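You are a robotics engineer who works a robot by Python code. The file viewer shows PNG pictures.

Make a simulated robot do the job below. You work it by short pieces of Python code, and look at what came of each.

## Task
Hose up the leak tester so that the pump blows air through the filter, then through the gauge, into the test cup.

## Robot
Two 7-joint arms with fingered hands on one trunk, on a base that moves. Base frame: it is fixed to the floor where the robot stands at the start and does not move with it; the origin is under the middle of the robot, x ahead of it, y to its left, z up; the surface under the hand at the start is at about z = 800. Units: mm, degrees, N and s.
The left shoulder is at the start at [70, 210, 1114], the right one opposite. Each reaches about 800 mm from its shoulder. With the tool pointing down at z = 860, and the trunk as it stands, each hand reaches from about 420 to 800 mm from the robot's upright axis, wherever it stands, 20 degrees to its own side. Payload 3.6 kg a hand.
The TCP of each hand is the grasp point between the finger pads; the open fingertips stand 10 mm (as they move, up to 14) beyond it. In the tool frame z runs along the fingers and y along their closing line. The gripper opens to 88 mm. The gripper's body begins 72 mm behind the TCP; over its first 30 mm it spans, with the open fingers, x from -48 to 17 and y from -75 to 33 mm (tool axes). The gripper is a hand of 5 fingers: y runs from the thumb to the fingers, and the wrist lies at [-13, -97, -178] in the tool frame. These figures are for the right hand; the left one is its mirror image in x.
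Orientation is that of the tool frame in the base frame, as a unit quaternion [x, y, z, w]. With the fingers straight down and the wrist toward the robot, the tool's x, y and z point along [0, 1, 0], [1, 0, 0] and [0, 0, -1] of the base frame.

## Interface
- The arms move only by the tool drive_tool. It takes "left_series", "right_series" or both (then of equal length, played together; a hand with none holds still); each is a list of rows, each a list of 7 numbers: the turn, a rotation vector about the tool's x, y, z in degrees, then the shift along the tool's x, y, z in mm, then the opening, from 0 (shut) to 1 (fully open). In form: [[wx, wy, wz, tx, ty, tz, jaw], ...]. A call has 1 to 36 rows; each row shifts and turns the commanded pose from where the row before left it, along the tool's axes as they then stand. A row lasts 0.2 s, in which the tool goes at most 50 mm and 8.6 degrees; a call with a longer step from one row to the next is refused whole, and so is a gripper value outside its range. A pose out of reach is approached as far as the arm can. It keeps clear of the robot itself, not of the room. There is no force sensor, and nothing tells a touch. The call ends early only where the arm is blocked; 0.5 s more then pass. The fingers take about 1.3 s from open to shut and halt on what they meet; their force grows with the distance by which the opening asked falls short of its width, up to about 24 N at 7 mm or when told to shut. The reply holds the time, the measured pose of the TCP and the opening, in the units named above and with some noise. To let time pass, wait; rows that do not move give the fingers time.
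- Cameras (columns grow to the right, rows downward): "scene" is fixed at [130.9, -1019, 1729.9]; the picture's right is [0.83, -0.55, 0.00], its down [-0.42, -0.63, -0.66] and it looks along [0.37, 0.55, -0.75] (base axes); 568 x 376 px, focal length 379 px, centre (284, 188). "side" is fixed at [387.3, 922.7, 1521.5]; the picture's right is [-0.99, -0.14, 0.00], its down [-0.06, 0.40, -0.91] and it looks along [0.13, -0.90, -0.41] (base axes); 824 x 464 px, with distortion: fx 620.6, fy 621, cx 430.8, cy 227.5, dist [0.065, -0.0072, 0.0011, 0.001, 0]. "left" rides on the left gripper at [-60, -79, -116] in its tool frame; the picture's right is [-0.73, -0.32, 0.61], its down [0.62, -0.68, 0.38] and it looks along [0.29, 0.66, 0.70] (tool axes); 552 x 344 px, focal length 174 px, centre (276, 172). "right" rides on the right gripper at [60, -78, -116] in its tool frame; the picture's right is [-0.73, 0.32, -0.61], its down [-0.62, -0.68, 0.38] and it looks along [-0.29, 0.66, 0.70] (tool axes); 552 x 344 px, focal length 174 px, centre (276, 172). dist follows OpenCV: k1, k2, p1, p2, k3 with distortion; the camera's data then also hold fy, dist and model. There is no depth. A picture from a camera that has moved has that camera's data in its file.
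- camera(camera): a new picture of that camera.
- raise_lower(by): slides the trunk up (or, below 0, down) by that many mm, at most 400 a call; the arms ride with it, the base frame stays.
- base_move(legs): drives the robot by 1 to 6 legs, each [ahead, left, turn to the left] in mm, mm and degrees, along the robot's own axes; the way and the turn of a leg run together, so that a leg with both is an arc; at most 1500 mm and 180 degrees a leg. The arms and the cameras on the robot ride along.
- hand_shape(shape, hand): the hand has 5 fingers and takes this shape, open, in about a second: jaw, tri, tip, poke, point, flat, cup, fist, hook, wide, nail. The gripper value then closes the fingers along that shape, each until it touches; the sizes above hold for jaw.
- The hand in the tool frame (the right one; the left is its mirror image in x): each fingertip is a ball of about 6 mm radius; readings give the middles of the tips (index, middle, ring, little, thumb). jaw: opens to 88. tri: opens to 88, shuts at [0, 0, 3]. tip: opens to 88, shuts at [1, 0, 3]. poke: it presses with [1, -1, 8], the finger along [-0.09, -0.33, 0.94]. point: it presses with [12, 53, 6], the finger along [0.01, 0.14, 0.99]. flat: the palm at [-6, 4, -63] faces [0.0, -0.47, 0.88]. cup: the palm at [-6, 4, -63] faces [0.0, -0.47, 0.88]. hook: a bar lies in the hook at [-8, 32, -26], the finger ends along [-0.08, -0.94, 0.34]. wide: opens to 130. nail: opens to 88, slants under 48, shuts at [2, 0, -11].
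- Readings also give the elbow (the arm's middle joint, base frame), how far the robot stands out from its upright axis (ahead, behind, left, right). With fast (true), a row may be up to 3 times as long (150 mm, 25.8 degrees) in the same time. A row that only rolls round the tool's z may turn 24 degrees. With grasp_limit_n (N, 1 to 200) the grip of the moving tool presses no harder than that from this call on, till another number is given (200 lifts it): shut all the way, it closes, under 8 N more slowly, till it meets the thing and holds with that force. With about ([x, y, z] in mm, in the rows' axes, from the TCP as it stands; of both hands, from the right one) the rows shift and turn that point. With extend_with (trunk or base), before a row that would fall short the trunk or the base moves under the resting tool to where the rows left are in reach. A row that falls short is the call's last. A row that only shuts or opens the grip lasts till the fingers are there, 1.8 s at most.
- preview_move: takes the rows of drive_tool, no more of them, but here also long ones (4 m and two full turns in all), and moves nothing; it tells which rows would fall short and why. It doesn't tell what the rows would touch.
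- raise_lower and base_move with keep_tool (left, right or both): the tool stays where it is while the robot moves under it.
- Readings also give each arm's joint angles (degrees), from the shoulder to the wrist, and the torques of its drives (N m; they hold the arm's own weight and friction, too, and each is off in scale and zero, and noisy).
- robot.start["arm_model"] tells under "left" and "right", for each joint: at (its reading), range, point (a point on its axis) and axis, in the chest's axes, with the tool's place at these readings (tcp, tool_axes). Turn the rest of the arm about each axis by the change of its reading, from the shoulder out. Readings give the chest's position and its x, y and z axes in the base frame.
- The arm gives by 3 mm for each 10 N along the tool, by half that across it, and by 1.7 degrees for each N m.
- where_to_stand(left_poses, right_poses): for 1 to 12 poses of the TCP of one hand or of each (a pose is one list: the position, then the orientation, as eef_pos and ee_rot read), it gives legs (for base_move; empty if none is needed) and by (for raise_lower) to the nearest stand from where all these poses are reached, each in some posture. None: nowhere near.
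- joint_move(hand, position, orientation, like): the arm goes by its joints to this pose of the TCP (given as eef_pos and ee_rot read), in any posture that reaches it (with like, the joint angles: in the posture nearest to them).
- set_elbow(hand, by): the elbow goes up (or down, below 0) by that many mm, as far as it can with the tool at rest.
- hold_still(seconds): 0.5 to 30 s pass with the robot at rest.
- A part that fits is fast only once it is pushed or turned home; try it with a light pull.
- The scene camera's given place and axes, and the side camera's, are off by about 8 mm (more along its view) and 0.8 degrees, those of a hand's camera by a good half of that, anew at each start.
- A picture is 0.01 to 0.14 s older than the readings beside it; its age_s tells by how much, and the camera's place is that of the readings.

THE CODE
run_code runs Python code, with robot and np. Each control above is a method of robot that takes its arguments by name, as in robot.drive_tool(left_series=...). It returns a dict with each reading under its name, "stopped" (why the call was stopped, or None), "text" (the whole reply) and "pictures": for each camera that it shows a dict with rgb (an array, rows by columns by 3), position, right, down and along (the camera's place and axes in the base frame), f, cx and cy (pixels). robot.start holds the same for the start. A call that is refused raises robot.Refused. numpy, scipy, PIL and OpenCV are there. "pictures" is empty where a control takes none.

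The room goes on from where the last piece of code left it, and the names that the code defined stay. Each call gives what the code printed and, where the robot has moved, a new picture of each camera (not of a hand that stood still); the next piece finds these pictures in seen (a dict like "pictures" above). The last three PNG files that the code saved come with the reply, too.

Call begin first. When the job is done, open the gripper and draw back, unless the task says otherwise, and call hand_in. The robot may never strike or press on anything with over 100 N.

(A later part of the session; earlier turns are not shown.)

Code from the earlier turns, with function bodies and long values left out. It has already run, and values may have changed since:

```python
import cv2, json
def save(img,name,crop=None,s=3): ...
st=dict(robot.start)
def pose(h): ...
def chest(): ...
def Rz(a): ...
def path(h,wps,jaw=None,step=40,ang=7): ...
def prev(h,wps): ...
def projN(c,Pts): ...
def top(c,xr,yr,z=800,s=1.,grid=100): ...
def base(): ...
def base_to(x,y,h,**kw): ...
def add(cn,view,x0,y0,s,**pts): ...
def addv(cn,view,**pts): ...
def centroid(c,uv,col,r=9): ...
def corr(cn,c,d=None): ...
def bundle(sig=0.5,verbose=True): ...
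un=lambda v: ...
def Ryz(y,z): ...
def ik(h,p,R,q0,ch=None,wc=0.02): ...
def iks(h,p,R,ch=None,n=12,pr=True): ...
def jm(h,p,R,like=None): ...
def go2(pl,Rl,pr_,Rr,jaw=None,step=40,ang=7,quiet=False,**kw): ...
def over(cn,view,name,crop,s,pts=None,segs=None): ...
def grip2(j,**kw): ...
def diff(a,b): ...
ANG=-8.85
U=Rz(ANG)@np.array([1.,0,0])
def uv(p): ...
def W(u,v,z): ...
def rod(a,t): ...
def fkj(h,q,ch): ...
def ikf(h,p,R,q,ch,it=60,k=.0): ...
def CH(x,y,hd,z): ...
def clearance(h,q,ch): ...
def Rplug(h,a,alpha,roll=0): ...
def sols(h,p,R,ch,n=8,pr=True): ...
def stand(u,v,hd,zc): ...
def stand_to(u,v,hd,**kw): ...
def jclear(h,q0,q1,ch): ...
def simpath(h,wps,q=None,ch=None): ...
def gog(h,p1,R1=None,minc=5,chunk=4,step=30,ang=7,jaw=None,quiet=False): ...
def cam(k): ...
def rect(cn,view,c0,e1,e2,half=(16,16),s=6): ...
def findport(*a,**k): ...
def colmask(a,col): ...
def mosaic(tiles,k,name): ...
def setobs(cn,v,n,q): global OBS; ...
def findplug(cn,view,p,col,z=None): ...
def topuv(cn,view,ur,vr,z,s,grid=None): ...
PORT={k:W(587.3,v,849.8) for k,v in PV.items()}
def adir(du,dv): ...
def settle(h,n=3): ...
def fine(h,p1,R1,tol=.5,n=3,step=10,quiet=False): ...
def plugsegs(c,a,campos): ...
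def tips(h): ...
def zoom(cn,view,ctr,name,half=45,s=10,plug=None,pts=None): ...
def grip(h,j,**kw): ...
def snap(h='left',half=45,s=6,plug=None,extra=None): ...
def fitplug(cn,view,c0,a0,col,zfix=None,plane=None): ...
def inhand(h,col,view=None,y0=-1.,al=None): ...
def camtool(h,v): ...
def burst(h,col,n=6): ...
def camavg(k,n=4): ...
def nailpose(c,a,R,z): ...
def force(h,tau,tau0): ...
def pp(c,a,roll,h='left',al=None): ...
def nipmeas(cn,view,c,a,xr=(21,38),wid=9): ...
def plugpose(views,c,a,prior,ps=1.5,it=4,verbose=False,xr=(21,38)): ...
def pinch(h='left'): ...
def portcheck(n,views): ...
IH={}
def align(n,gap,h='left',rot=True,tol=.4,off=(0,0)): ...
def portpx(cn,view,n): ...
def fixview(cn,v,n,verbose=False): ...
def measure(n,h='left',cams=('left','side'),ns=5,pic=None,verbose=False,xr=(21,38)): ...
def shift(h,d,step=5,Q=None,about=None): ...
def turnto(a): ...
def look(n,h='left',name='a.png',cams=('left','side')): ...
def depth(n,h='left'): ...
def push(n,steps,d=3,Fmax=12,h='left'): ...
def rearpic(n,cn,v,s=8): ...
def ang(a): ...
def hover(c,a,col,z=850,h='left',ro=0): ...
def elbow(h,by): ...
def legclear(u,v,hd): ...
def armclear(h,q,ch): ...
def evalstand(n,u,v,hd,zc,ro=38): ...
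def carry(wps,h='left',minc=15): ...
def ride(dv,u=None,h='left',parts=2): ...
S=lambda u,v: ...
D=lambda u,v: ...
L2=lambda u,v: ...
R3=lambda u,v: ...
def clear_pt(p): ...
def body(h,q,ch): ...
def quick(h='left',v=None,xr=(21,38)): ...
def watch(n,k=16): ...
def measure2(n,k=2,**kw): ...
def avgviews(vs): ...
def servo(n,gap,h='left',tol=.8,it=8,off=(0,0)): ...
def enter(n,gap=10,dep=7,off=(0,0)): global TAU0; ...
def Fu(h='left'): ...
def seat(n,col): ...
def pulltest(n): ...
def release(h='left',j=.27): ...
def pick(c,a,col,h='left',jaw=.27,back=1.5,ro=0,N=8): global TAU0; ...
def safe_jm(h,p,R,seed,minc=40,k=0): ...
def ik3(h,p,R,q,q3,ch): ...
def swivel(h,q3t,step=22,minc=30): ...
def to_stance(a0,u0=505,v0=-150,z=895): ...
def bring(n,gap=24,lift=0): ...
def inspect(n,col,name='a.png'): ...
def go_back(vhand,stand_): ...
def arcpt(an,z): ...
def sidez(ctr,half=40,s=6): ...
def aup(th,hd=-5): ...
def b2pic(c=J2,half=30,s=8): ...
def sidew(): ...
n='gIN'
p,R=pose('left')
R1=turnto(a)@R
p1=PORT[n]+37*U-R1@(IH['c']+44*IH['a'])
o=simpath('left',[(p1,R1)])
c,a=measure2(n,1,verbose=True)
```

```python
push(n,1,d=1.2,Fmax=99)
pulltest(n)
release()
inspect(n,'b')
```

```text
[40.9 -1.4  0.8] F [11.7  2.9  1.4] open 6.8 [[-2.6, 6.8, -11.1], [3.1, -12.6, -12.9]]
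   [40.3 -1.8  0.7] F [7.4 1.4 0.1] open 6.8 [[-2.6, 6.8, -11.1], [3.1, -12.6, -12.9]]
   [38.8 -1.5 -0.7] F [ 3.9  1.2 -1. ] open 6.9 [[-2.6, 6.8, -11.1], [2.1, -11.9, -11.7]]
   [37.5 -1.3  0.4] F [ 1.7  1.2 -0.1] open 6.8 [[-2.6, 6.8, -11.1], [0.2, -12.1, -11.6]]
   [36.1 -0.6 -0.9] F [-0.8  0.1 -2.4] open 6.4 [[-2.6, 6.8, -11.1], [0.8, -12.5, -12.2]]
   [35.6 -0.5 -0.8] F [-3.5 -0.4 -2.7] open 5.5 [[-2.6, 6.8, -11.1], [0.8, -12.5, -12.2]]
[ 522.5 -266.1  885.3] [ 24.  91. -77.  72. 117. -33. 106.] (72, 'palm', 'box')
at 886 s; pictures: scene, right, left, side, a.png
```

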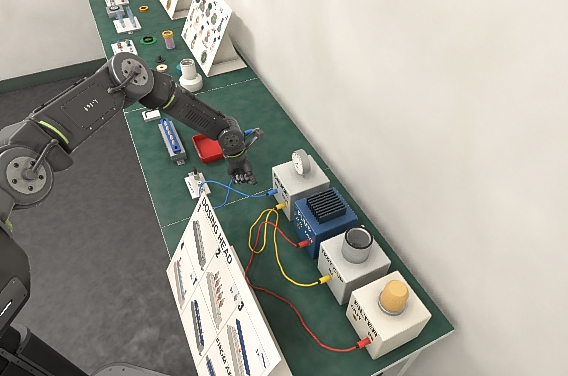

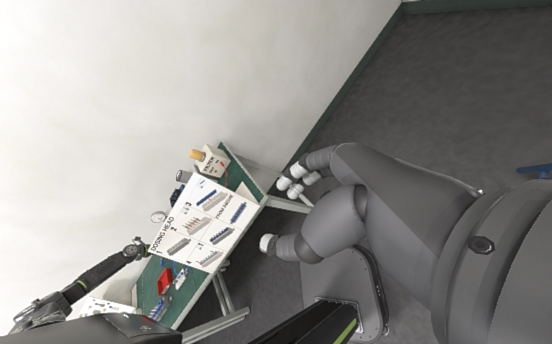

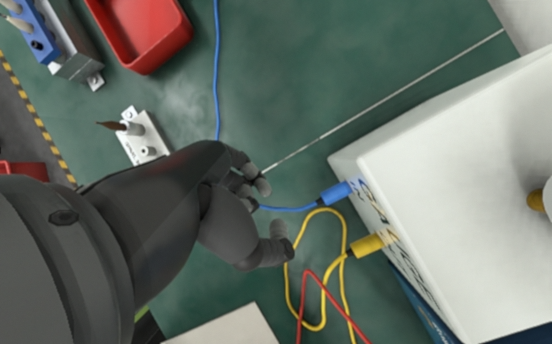

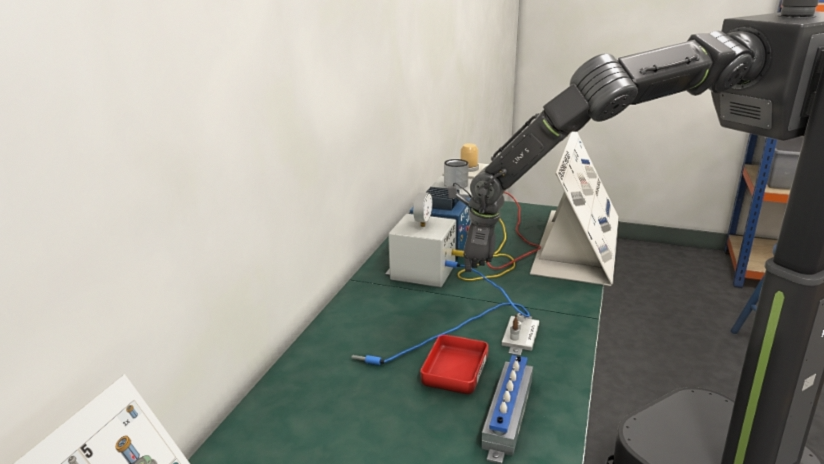

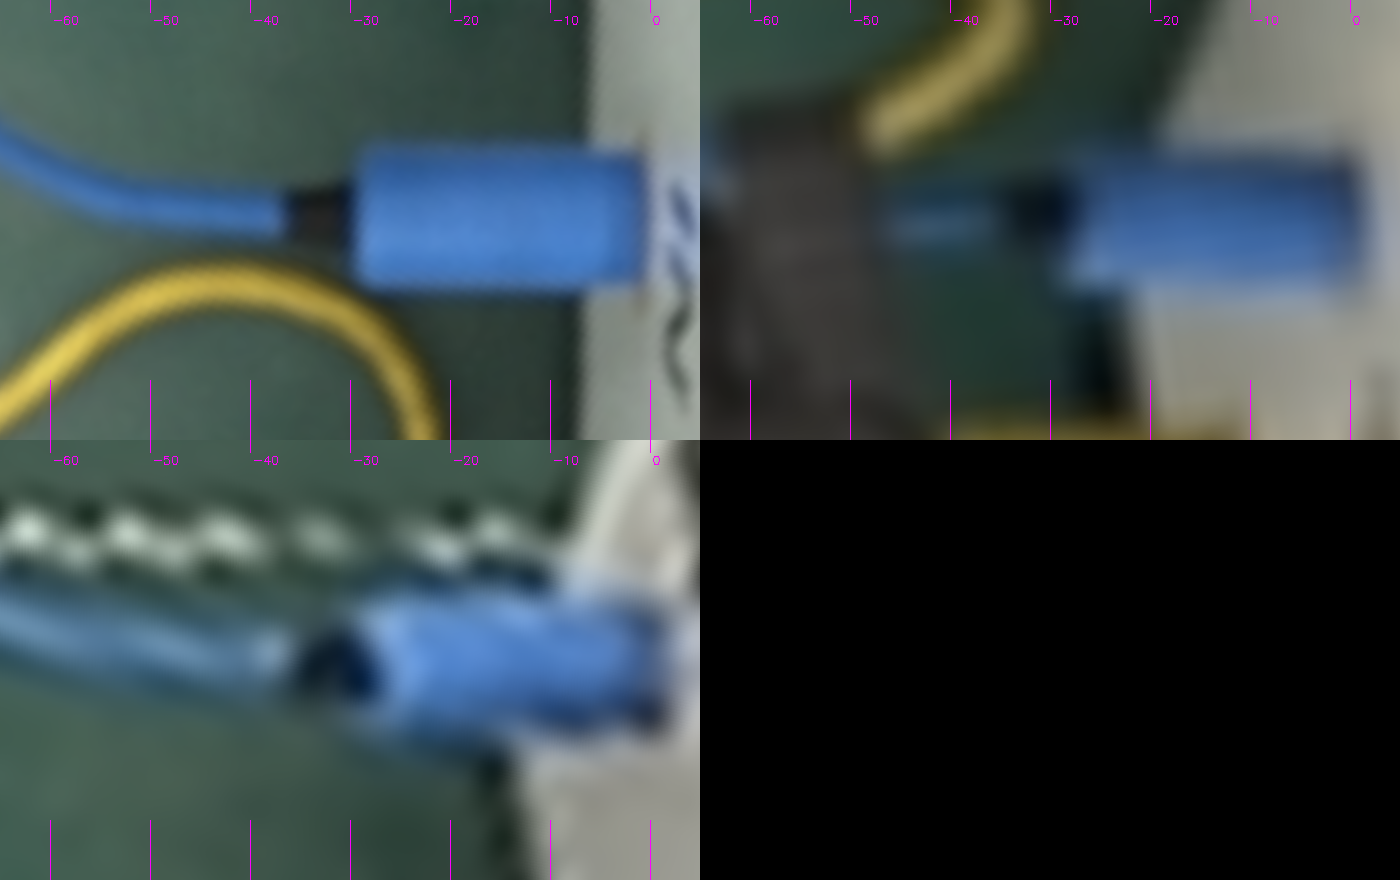

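```python
s=camavg('side')
save(topuv('side',s,(300,760),(-330,170),805,2.2,40),'a.png',s=1)
r=fitplug('side',s,W(645,55,807.2),U,'b',807.2);print(uv(r[0]),ang(r[1]),r[2]);b2,ab2=r[0],r[1]
for S_ in [(-5,-375,-30),(-20,-400,-25),(-30,-350,-25),(-10,-420,-35)]:
    ch=stand(*S_,1307);print(S_,'right',clearance('right',st['right_joint angles'],ch),'leg',legclear(*S_))
    for z in (855,807):
        p,R=pp(np.r_[b2[:2],z],ab2,0);out=[]
        for q3 in(-45,-75):
            q,e,m=ik3('left',p,R,np.array([20,70,q3,70,40,-50,140.]),q3,ch)
            out.append((q.round().astype(int).tolist(),round(e,1),round(m),clearance('left',q,ch)))
        print('   ',z,out)
```

```text
[631.   59.7 807.2] 0.5205242293457469 29.5
(-5, -375, -30) right (374, 'knuckle', 'card') leg 168
    855 [([15, 68, -45, 60, 39, -62, 131], np.float64(0.0), 19, (68, 'knuckle', 'table')), ([33, 72, -75, 60, 49, -57, 138], np.float64(0.0), 24, (68, 'knuckle', 'table'))]
    807 [([18, 58, -45, 45, 35, -56, 128], np.float64(0.0), 25, (20, 'knuckle', 'table')), ([31, 62, -75, 45, 49, -51, 135], np.float64(0.0), 30, (20, 'knuckle', 'table'))]
(-20, -400, -25) right (355, 'knuckle', 'card') leg 152
    855 [([28, 58, -45, 45, 33, -61, 119], np.float64(0.0), 20, (68, 'knuckle', 'table')), ([41, 62, -75, 45, 48, -56, 126], np.float64(0.0), 25, (68, 'knuckle', 'table'))]
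    807 [([36, 44, -45, 17, 29, -48, 112], np.float64(0.0), 15, (20, 'knuckle', 'table')), ([41, 46, -75, 17, 53, -45, 116], np.float64(0.0), 15, (20, 'knuckle', 'table'))]
(-30, -350, -25) right (351, 'knuckle', 'card') leg 196
    855 [([30, 55, -45, 50, 30, -68, 123], np.float64(0.0), 13, (68, 'knuckle', 'table')), ([43, 59, -75, 50, 45, -62, 131], np.float64(0.0), 19, (68, 'knuckle', 'table'))]
    807 [([34, 45, -45, 29, 25, -57, 120], np.float64(0.0), 24, (20, 'knuckle', 'table')), ([42, 48, -75, 29, 46, -53, 126], np.float64(0.0), 27, (20, 'knuckle', 'table'))]
(-10, -420, -35) right (429, 'knuckle', 'card') leg 152
    855 [([6, 73, -45, 50, 50, -51, 128], np.float64(0.0), 30, (68, 'knuckle', 'table')), ([24, 76, -75, 50, 60, -46, 132], np.float64(0.0), 35, (68, 'knuckle', 'table'))]
    807 [([14, 60, -45, 31, 46, -45, 119], np.float64(0.0), 29, (20, 'knuckle', 'table')), ([25, 63, -75, 31, 63, -40, 124], np.float64(0.0), 29, (20, 'knuckle', 'table'))]
at 886 s; pictures: a.png
```

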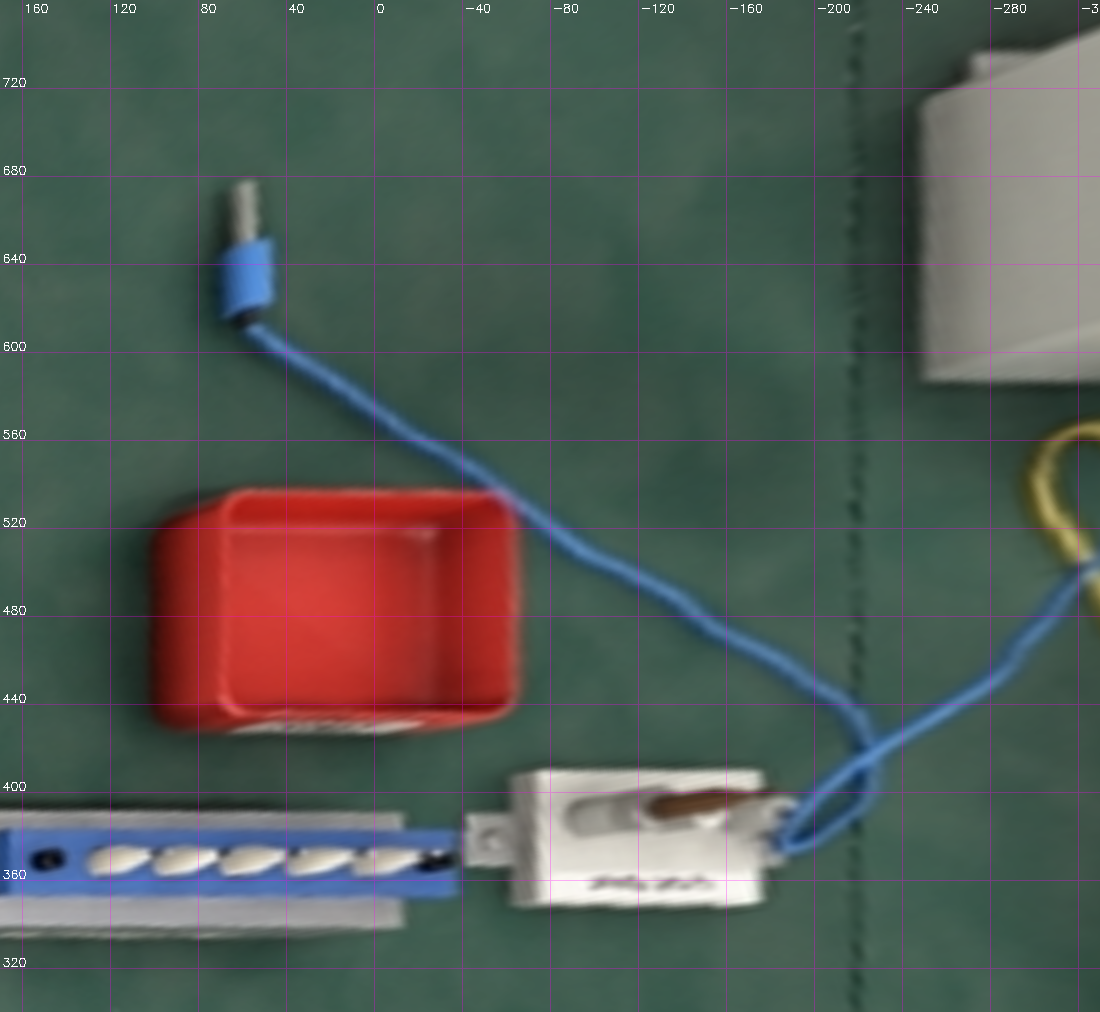

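```python
ok=gog('left',*pp(W(520,-250,940),U,38),minc=15)
if ok: ok=ride(190,-100,parts=1)
if ok: ok=gog('left',*pp(W(575,0,925),U,25),minc=15)
if ok:
    stand_to(-5,-375,-33,keep_tool='left');print(np.round(st['left_joint angles']),uv(np.array(st['left_elbow'])),st['chest position'])
    r=hover(b2,ab2,'b',855)
```

```text
left uv [ 521.3 -256.7  929.9] err [ 0.5  0.2 -1.4] q [24.0, 99.0, -75.0, 80.0, 111.0, -34.0, 111.0] (99, 'palm', 'box')
ride clear (99, 'palm', 'box') leg 157
base [-149.1 -355.2  -48.5] None
[550.4 -63.5 928.7] 25.2
left uv [576.1  -6.7 916. ] err [ 0.3 -2.   1. ] q [22.0, 93.0, -70.0, 68.0, 96.0, -41.0, 115.0] (129, 'knuckle', 'table')
base [ -64.3 -367.5  -41.5] None
stand [  -7. -373.    0.] -32.6
[ 18.  99. -68.  90.  78. -38. 136.] [ 335.7   21.2 1333.9] [-63.7, -368.7, 1307.4]
left uv [633.6  62.3 846.5] err [1.8 2.6 2.6] q [22.0, 74.0, -64.0, 60.0, 50.0, -56.0, 137.0] (71, 'knuckle', 'table')
plug [629.   61.9 807.2] 2.5 len 18.0
at 896 s; pictures: scene, right, left, side, a.png
```

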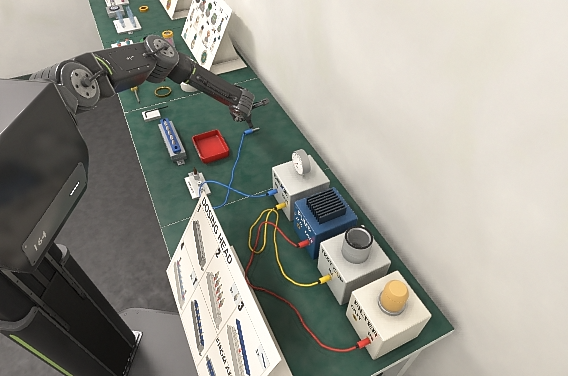

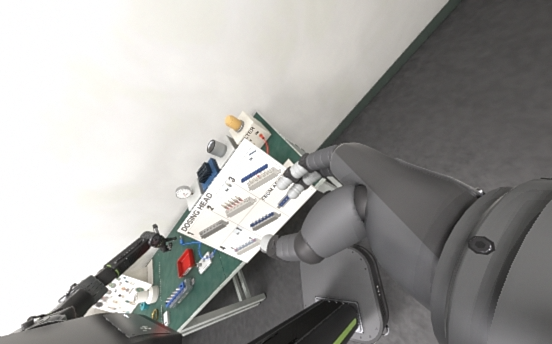

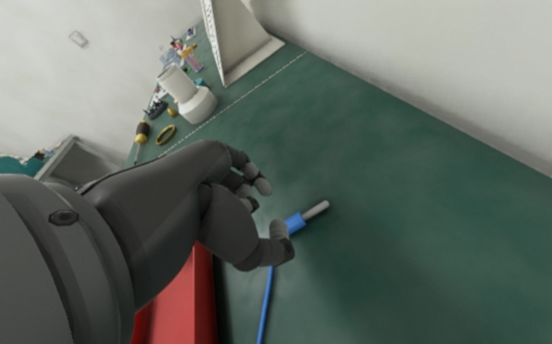

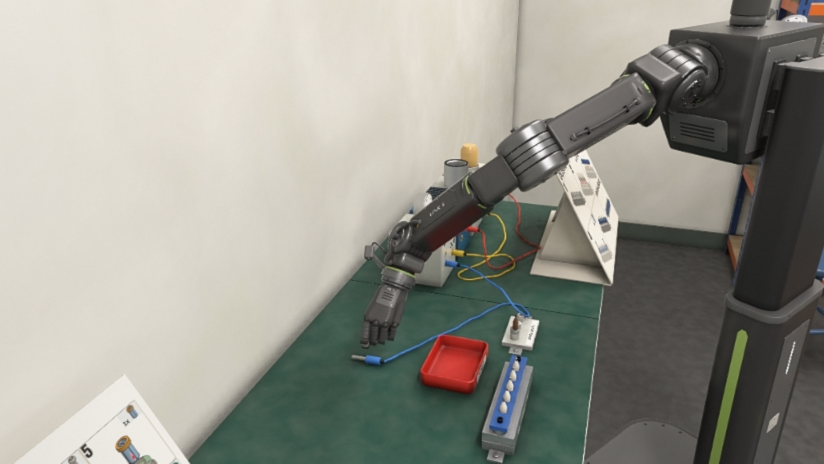

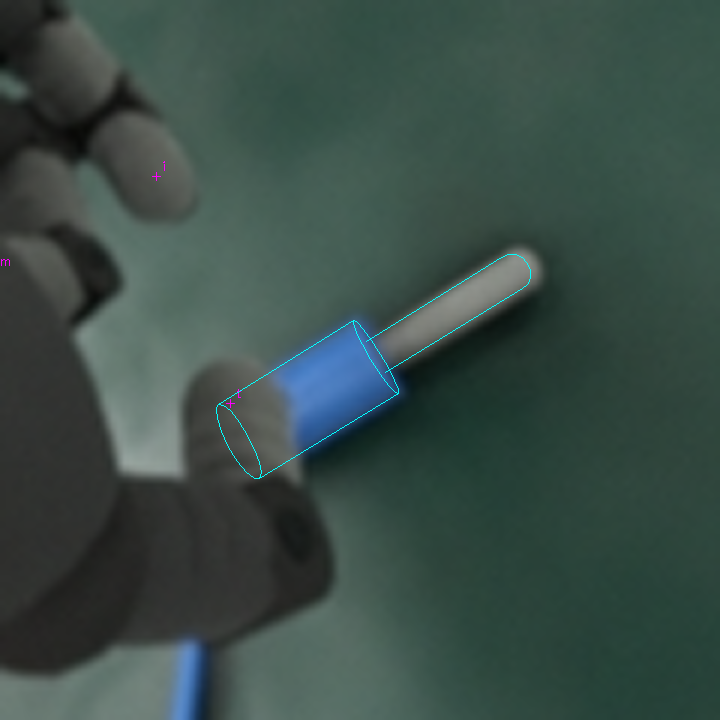

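```python
print(pick(*r,'b',N=12,back=0.8))
```

```text
left at [628.4  61.8 800.1] err [-0.6 -0.   0.2] 0.16 it 2 q [22.0, 65.0, -64.0, 47.0, 48.0, -52.0, 136.0] (24, 'knuckle', 'table')
  down [627.3  61.7 807.2] [-0.3 -0.1  0.3]
  down [626.4  62.4 807.3] [-0.1 -0.1 -0.1]
  down [626.7  62.  806.8] [ 0.3  0.2 -2. ]
  down [627.2  63.1 807.5] [-0.7 -1.2 -2.7]
8.1 [[-3.4, 8.2, -10.1], [-1.7, -13.5, -11.7]]
True
at 912 s; pictures: scene, left, side, a.png
```

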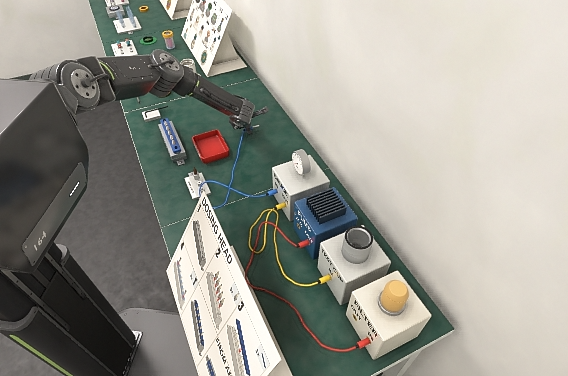

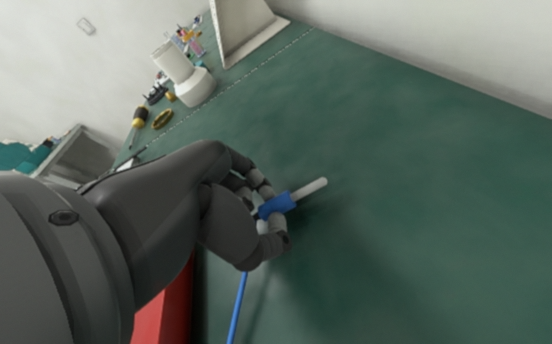

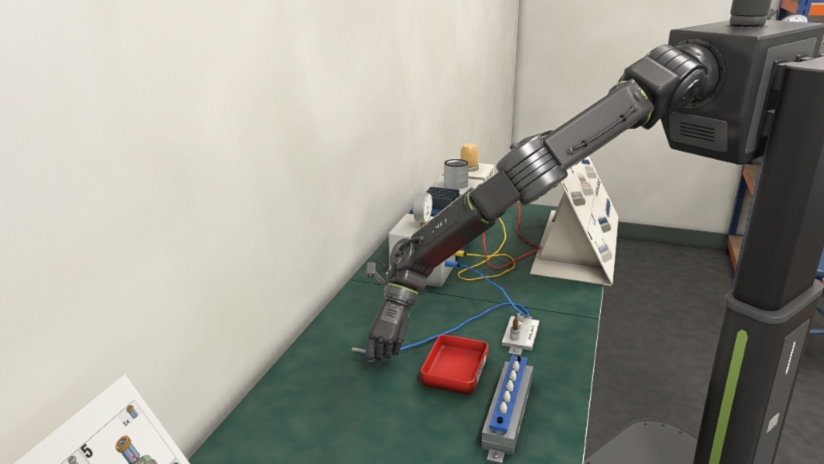

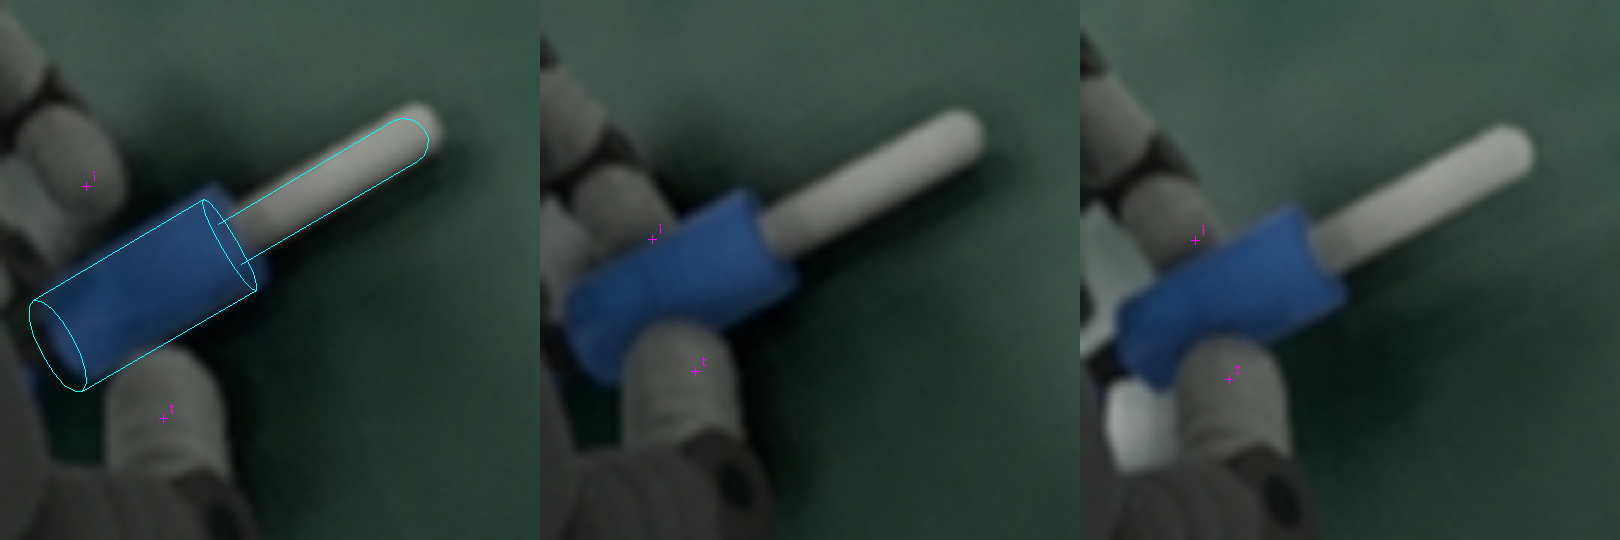

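```python
T=[]
ok=carry([(W(622,45,890),aup(0),15),(W(595,-30,1010),aup(12),36)]);T.append(sidew())
if ok:
    stand_to(-115,-410,-38,keep_tool='left');print(np.round(st['left_joint angles']),uv(np.array(st['left_elbow'])))
    ok=carry([(W(540,-130,1080),aup(22),40)]);T.append(sidew())
if ok:
    ok=carry([(W(520,-140,1085),aup(22),40)]) and ride(-130,-120,parts=1);T.append(sidew())
mosaic(T,3,'a.png')
```

```text
left uv [621.9  41.4 878.3] err [-0.6 -0.7 -1. ] q [15.0, 86.0, -61.0, 71.0, 69.0, -43.0, 126.0] (98, 'knuckle', 'table')
left uv [ 597.4  -36.3 1001.6] err [0.3 0.4 0.2] q [21.0, 112.0, -70.0, 99.0, 96.0, -23.0, 121.0] (195, 'cam', 'wall')
open 7.8 [[-2.8, 10.1, -9.8], [-2.5, -13.4, -11.5]]
base [-174.2 -391.9  -46.9] None
stand [-111.8 -414.     0. ] -38.0
[ 26.  99. -69.  64. 123. -35.  86.] [ 262.   -48.8 1329.6]
left uv [ 543.6 -139.7 1073. ] err [ 0.3 -2.3  0.6] q [9.0, 123.0, -63.0, 104.0, 108.0, -8.0, 121.0] (221, 'knuckle', 'tops')
open 7.8 [[-3.4, 8.4, -10.2], [-3.0, -13.2, -10.8]]
left uv [ 521.9 -147.1 1079.2] err [-1.4  0.4  1.8] q [5.0, 127.0, -64.0, 110.0, 108.0, -2.0, 124.0] (230, 'knuckle', 'box')
open 7.8 [[-3.4, 8.4, -10.2], [-3.0, -13.2, -10.8]]
ride clear (167, 'palm', 'card') leg 170
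base [-207.7 -513.9  -47.2] None
[ 512.3 -275.4 1078.9] 7.8
at 929 s; pictures: scene, right, left, side, a.png
```

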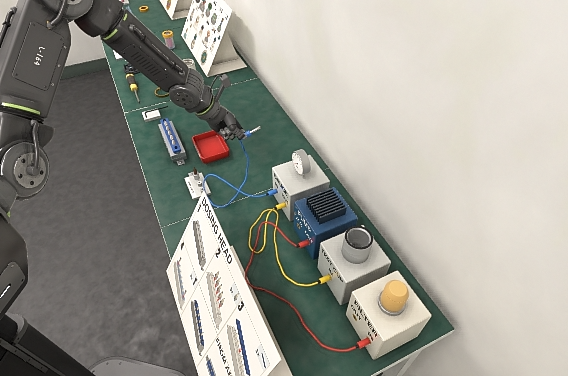

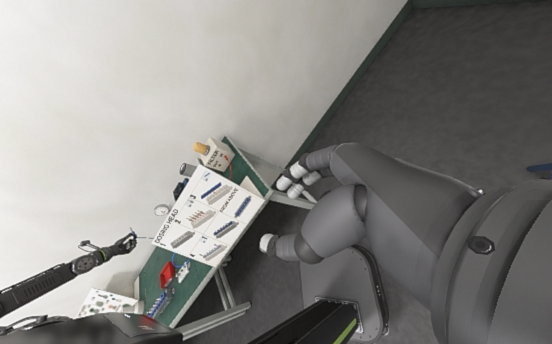

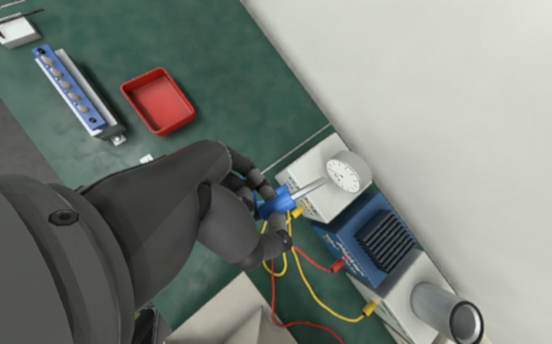

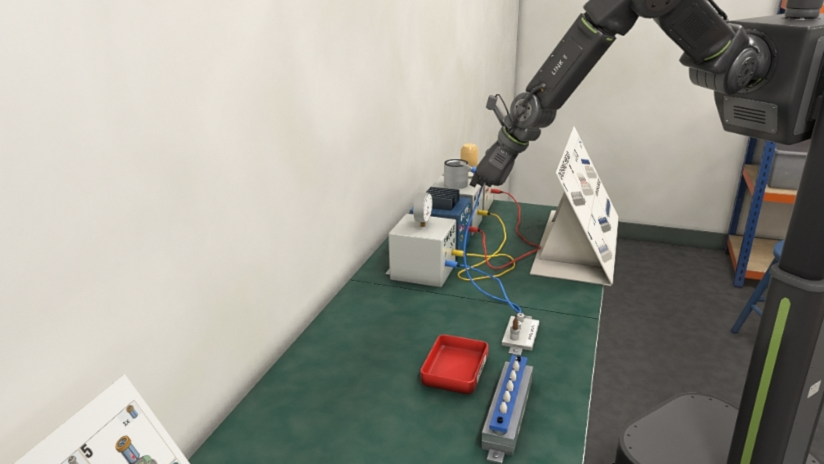

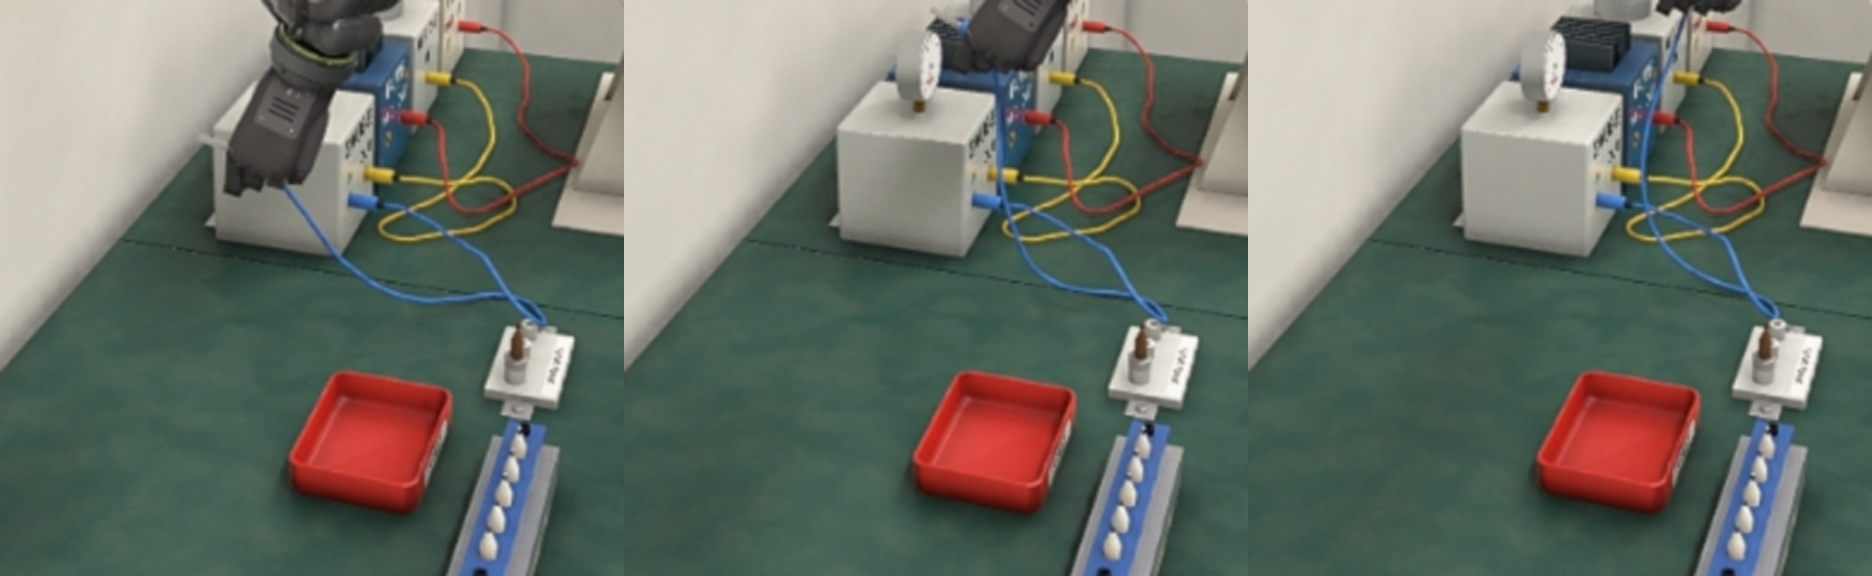

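```python
T=[]
ok=carry([(W(515,-285,1040),aup(14),40)]) and ride(-160,-115,parts=1);T.append(sidew())
if ok:
    vv=uv(pose('left')[0])[1]
    ok=carry([(W(518,vv+5,985),aup(6),40)]) and ride(-140,-110,parts=1);T.append(sidew())
T.append(cv2.resize(snap(),(576,576)))
mosaic([cv2.resize(t,(624,576)) for t in T],3,'a.png')
```

```text
left uv [ 518.2 -290.9 1031.1] err [ 1.   1.4 -0.9] q [-1.0, 120.0, -55.0, 104.0, 108.0, -12.0, 125.0] (147, 'knuckle', 'box')
open 7.8 [[-3.4, 8.4, -10.2], [-3.0, -13.2, -10.8]]
ride clear (97, 'palm', 'card') leg 69
base [-216.1 -677.3  -47.4] None
[ 530.6 -451.4 1031.2] 7.1
left uv [ 519.  -453.9  978.1] err [-0.1 -0.2  1.4] q [-4.0, 111.0, -50.0, 98.0, 107.0, -21.0, 123.0] (81, 'flange', 'card')
open 7.0 [[-2.8, 9.6, -8.6], [-4.0, -12.7, -11.8]]
ride clear (81, 'flange', 'card') leg 28
base [-238.6 -812.2  -46.6] None
[ 519.4 -591.7  977.6] 7.0
at 936 s; pictures: scene, right, left, side, a.png
```

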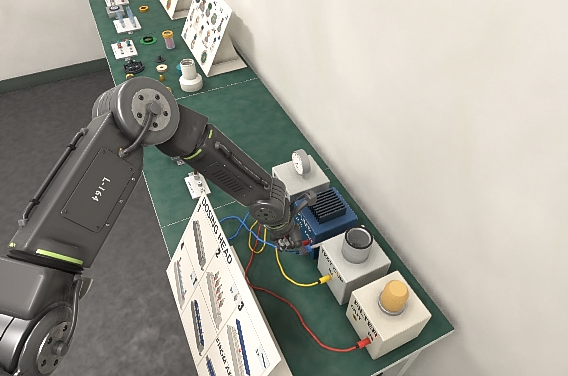

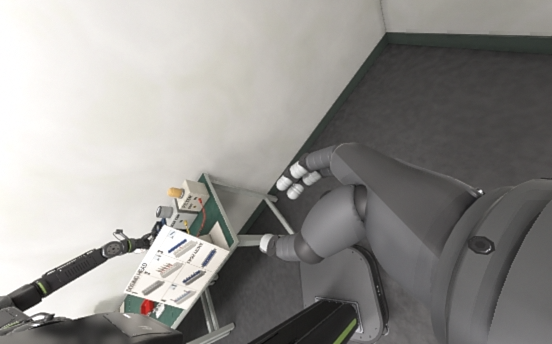

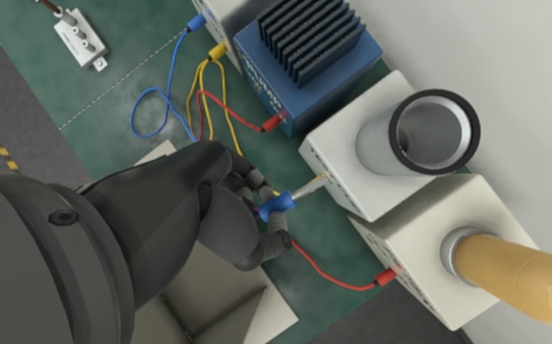

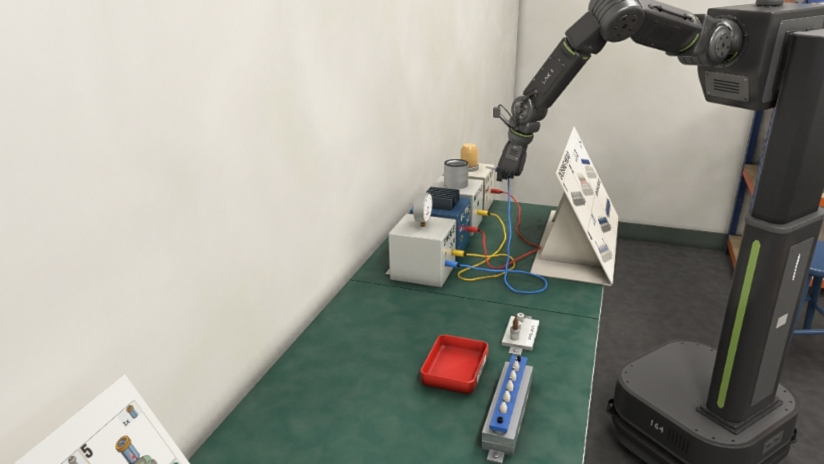

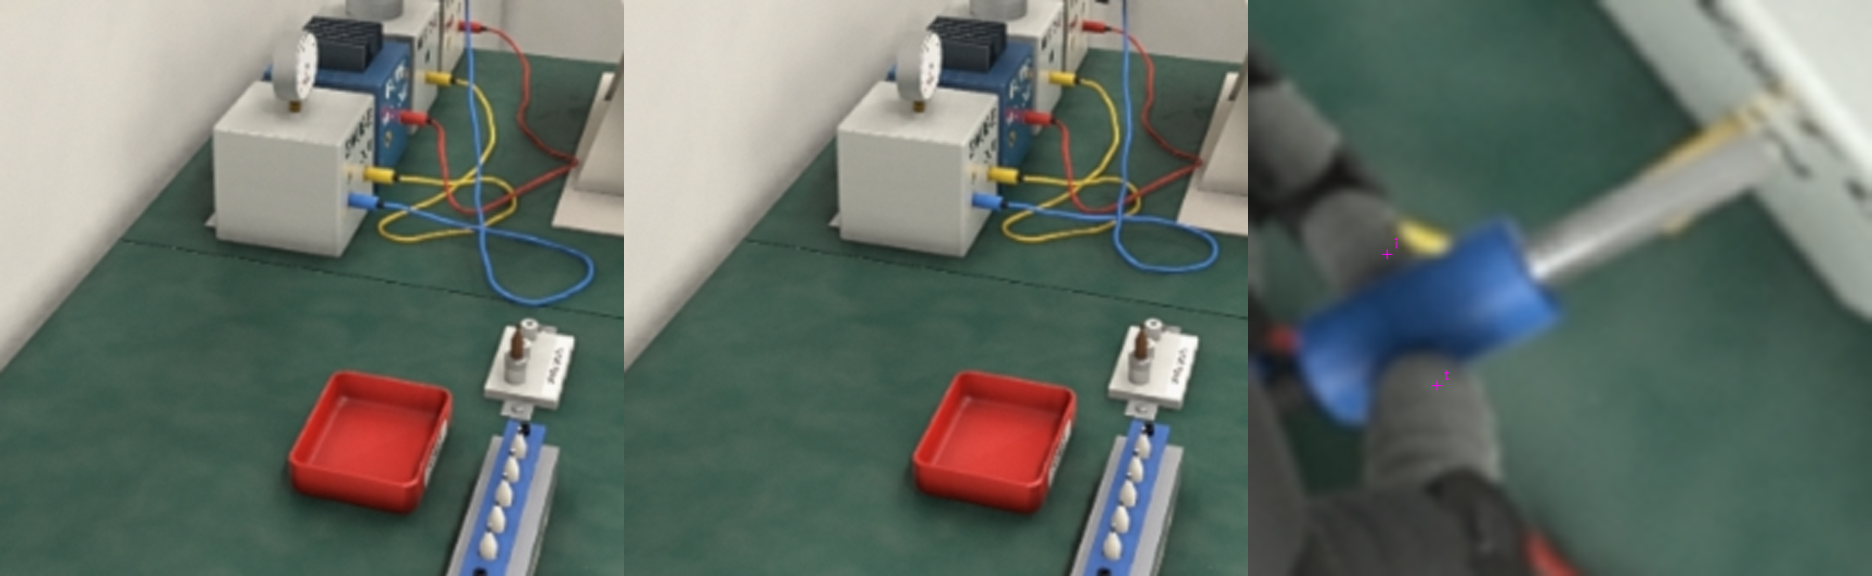

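```python
T=[]
vv=uv(pose('left')[0])[1]
ok=carry([(W(518,vv+5,915),aup(0),40)]);T.append(sidew())
if ok: ok=ride(-135,-105,parts=2);T.append(sidew())
T.append(cv2.resize(snap(),(576,576)))
mosaic([cv2.resize(t,(624,576)) for t in T],3,'a.png')
print(uv([*base()[:2],0]),base()[2]-ANG,np.round(st['left_joint angles']))
```

```text
left uv [ 515.7 -593.   906. ] err [-2.5  0.9 -0.5] q [-8.0, 96.0, -42.0, 87.0, 101.0, -31.0, 122.0] (61, 'fore', 'card')
open 7.7 [[-3.7, 7.7, -10.2], [-2.8, -13.7, -10.9]]
ride clear (61, 'fore', 'card') leg 28
base [-248.7 -875.8  -46.9] None
[ 518.  -658.   905.6] 7.4
base [-251.6 -948.7  -47. ] None
[ 521.2 -728.6  906.5] 7.4
[-102.6 -976.1    0. ] -38.15 [ -8.  96. -42.  87. 100. -31. 122.]
at 942 s; pictures: scene, right, left, side, a.png
```

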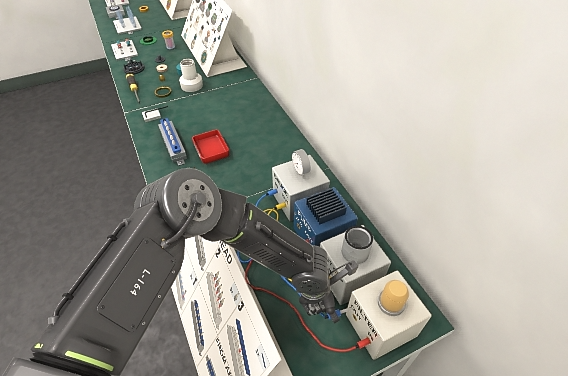

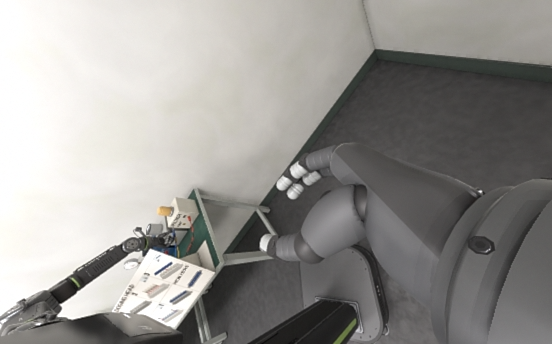

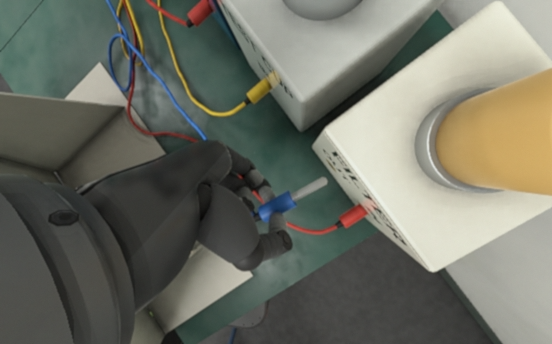

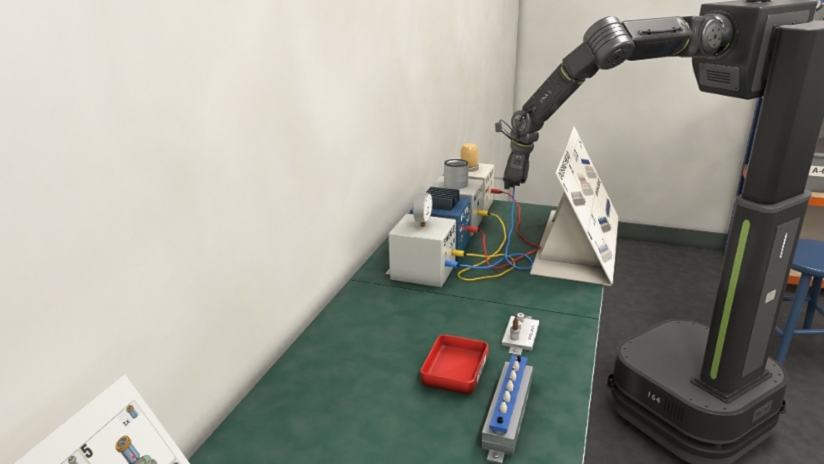

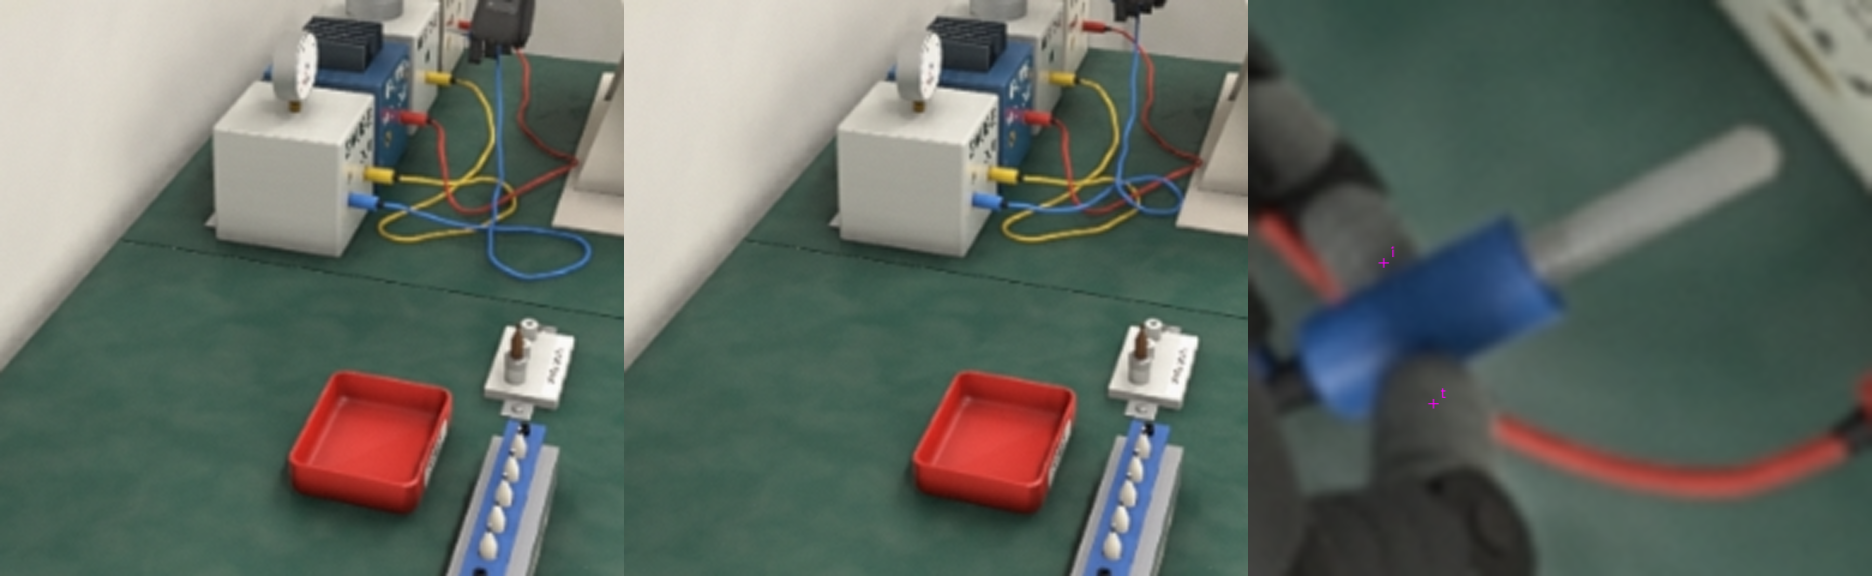

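```python
n='fOUT'
grip('left',0.,grasp_limit_n=7)
carry([(W(518,-712,835),U,40)],minc=8)
c,a=measure2(n,2,verbose=True,pic='a.png')
```

```text
NOT MOVED {'q': [-7.0, 80.0, -39.0, 74.0, 88.0, -34.0, 125.0], 'clear': (7, 'fore', 'card'), 'margin': 47, 'err': np.float64(0.0)}
  port px left [0.4, -0.35]
  views [('left', 6, np.float64(6.2), False)] cost 0.1
 tip-port [-22.4  -0.9  70.6] angles [-8.4  3. ] in hand c [ -2.7  -3.  -10. ] tip [-45.6  -6.6  -0.9] open 7.4 nv 1
  port px left None
  views [('left', 6, np.float64(6.3), False)] cost 0.1
 tip-port [-21.7  -0.2  70.5] angles [-7.5  3. ] in hand c [-2.7 -3.  -9.9] tip [-45.7  -6.1  -1.2] open 7.4 nv 1
at 944 s; pictures: scene, side, a.png
```

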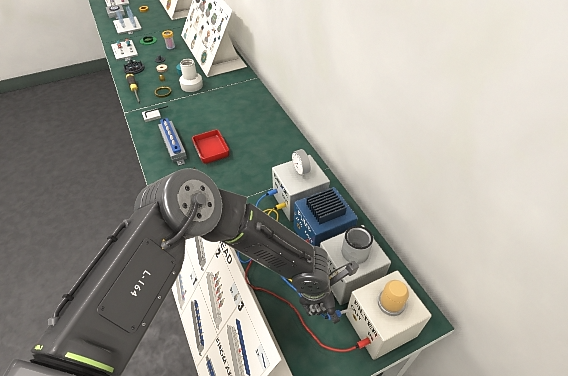

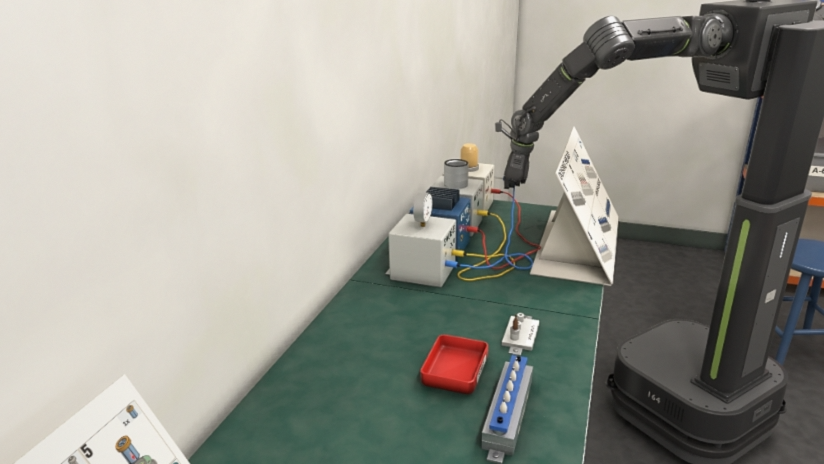

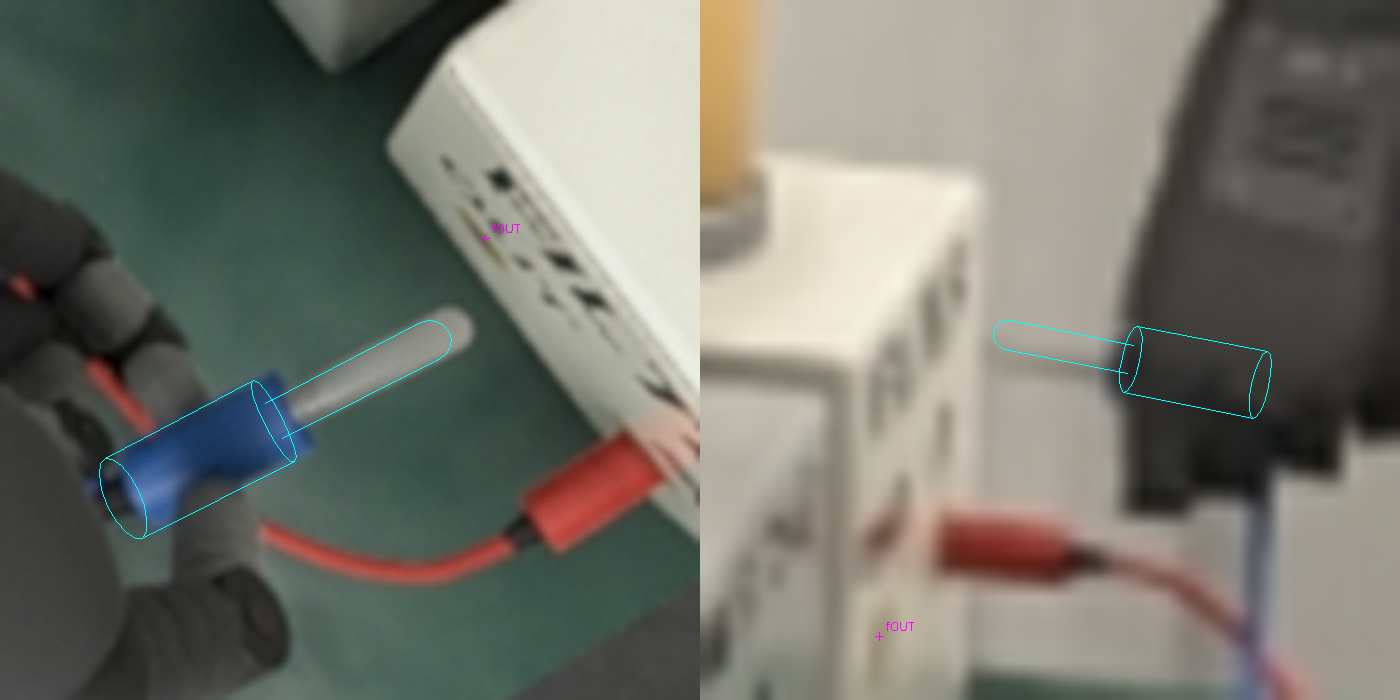

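```python
q0=np.array(st['left_joint angles'],float);p,R=pose('left')
for S_ in [(-103,-976,-38),(-103,-1010,-40),(-100,-1040,-40),(-90,-1040,-40),(-95,-1010,-45),(-80,-1060,-40)]:
    ch=stand(*S_,1307);out=[]
    for q3 in (-40,-55,-70):
        res=[]
        for c_ in (W(518,-712,835),PORT[n]-68*U,PORT[n]-7*U):
            pp_,RR=pp(c_,Rz(5)@U,40);q,e,m=ik3('left',pp_,RR,q0,q3,ch);res.append((armclear('left',q,ch)[0],round(m),round(q[3])))
        out.append((q3,res))
    print(S_,legclear(*S_),out)
```

```text
(-103, -976, -38) 69 [(-40, [(7, 39, 75), (16, 33, 80), (24, 34, 61)]), (-55, [(11, 39, 75), (19, 33, 80), (33, 38, 61)]), (-70, [(14, 39, 75), (21, 32, 80), (35, 41, 61)])]
(-103, -1010, -40) 99 [(-40, [(14, 51, 71), (22, 44, 76), (32, 38, 57)]), (-55, [(16, 52, 71), (23, 44, 76), (35, 41, 57)]), (-70, [(17, 53, 71), (24, 45, 76), (35, 44, 57)])]
(-100, -1040, -40) 120 [(-40, [(14, 49, 67), (23, 48, 73), (33, 39, 53)]), (-55, [(16, 46, 67), (24, 53, 73), (35, 42, 53)]), (-70, [(17, 43, 67), (25, 52, 73), (35, 44, 53)])]
(-90, -1040, -40) 114 [(-40, [(18, 45, 70), (27, 45, 76), (35, 42, 57)]), (-55, [(19, 45, 70), (28, 53, 76), (35, 45, 57)]), (-70, [(20, 43, 70), (28, 53, 76), (35, 47, 57)])]
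(-95, -1010, -45) 106 [(-40, [(27, 36, 74), (37, 36, 79), (35, 48, 61)]), (-55, [(27, 35, 74), (36, 45, 79), (35, 47, 61)]), (-70, [(27, 35, 74), (35, 47, 79), (35, 43, 61)])]
(-80, -1060, -40) 123 [(-40, [(21, 37, 69), (31, 40, 75), (35, 44, 56)]), (-55, [(22, 34, 69), (31, 42, 75), (35, 47, 56)]), (-70, [(23, 32, 69), (31, 42, 75), (35, 43, 56)])]
at 944 s; pictures: none, as the robot has not moved
```

```python
stand_to(-97,-1015,-45,keep_tool='left');print(np.round(st['left_joint angles']),uv(np.array(st['left_elbow'])))
if carry([(W(516,-712,835),Rz(4)@U,40)],minc=12):
    c,a=measure2(n,2,verbose=True,pic='a.png')
```

```text
base [-251.4 -985.6  -54. ] None
stand [  -96.8 -1012.5     0. ] -45.2
[  4. 103. -73.  84. 142. -19.  87.] [ 320.1 -704.2 1348.2]
left uv [ 516.5 -718.9  825.7] err [-0.9  0.1 -0.8] q [-0.0, 89.0, -71.0, 72.0, 135.0, -16.0, 98.0] (24, 'fore', 'card')
open 7.4 [[-2.7, 8.1, -9.2], [-2.8, -13.7, -10.9]]
  port px left [0.81, -0.82]
  views [('left', 6, np.float64(6.3), True), ('side', 6, np.float64(6.2), False)] cost 0.3
 tip-port [-23.3  17.2 -12.8] angles [-0.1 -0.4] in hand c [-6.4 -3.  -9.4] tip [-48.9  -5.1   1.9] open 7.4 nv 2
  port px left [0.81, -0.73]
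  views [('left', 6, np.float64(6.3), True), ('side', 6, np.float64(6.1), False)] cost 0.4
 tip-port [-23.3  17.4 -12.6] angles [-0.1 -0.5] in hand c [-6.5 -3.  -9.5] tip [-48.9  -5.2   1.9] open 7.4 nv 2
at 950 s; pictures: scene, right, left, side, a.png
```

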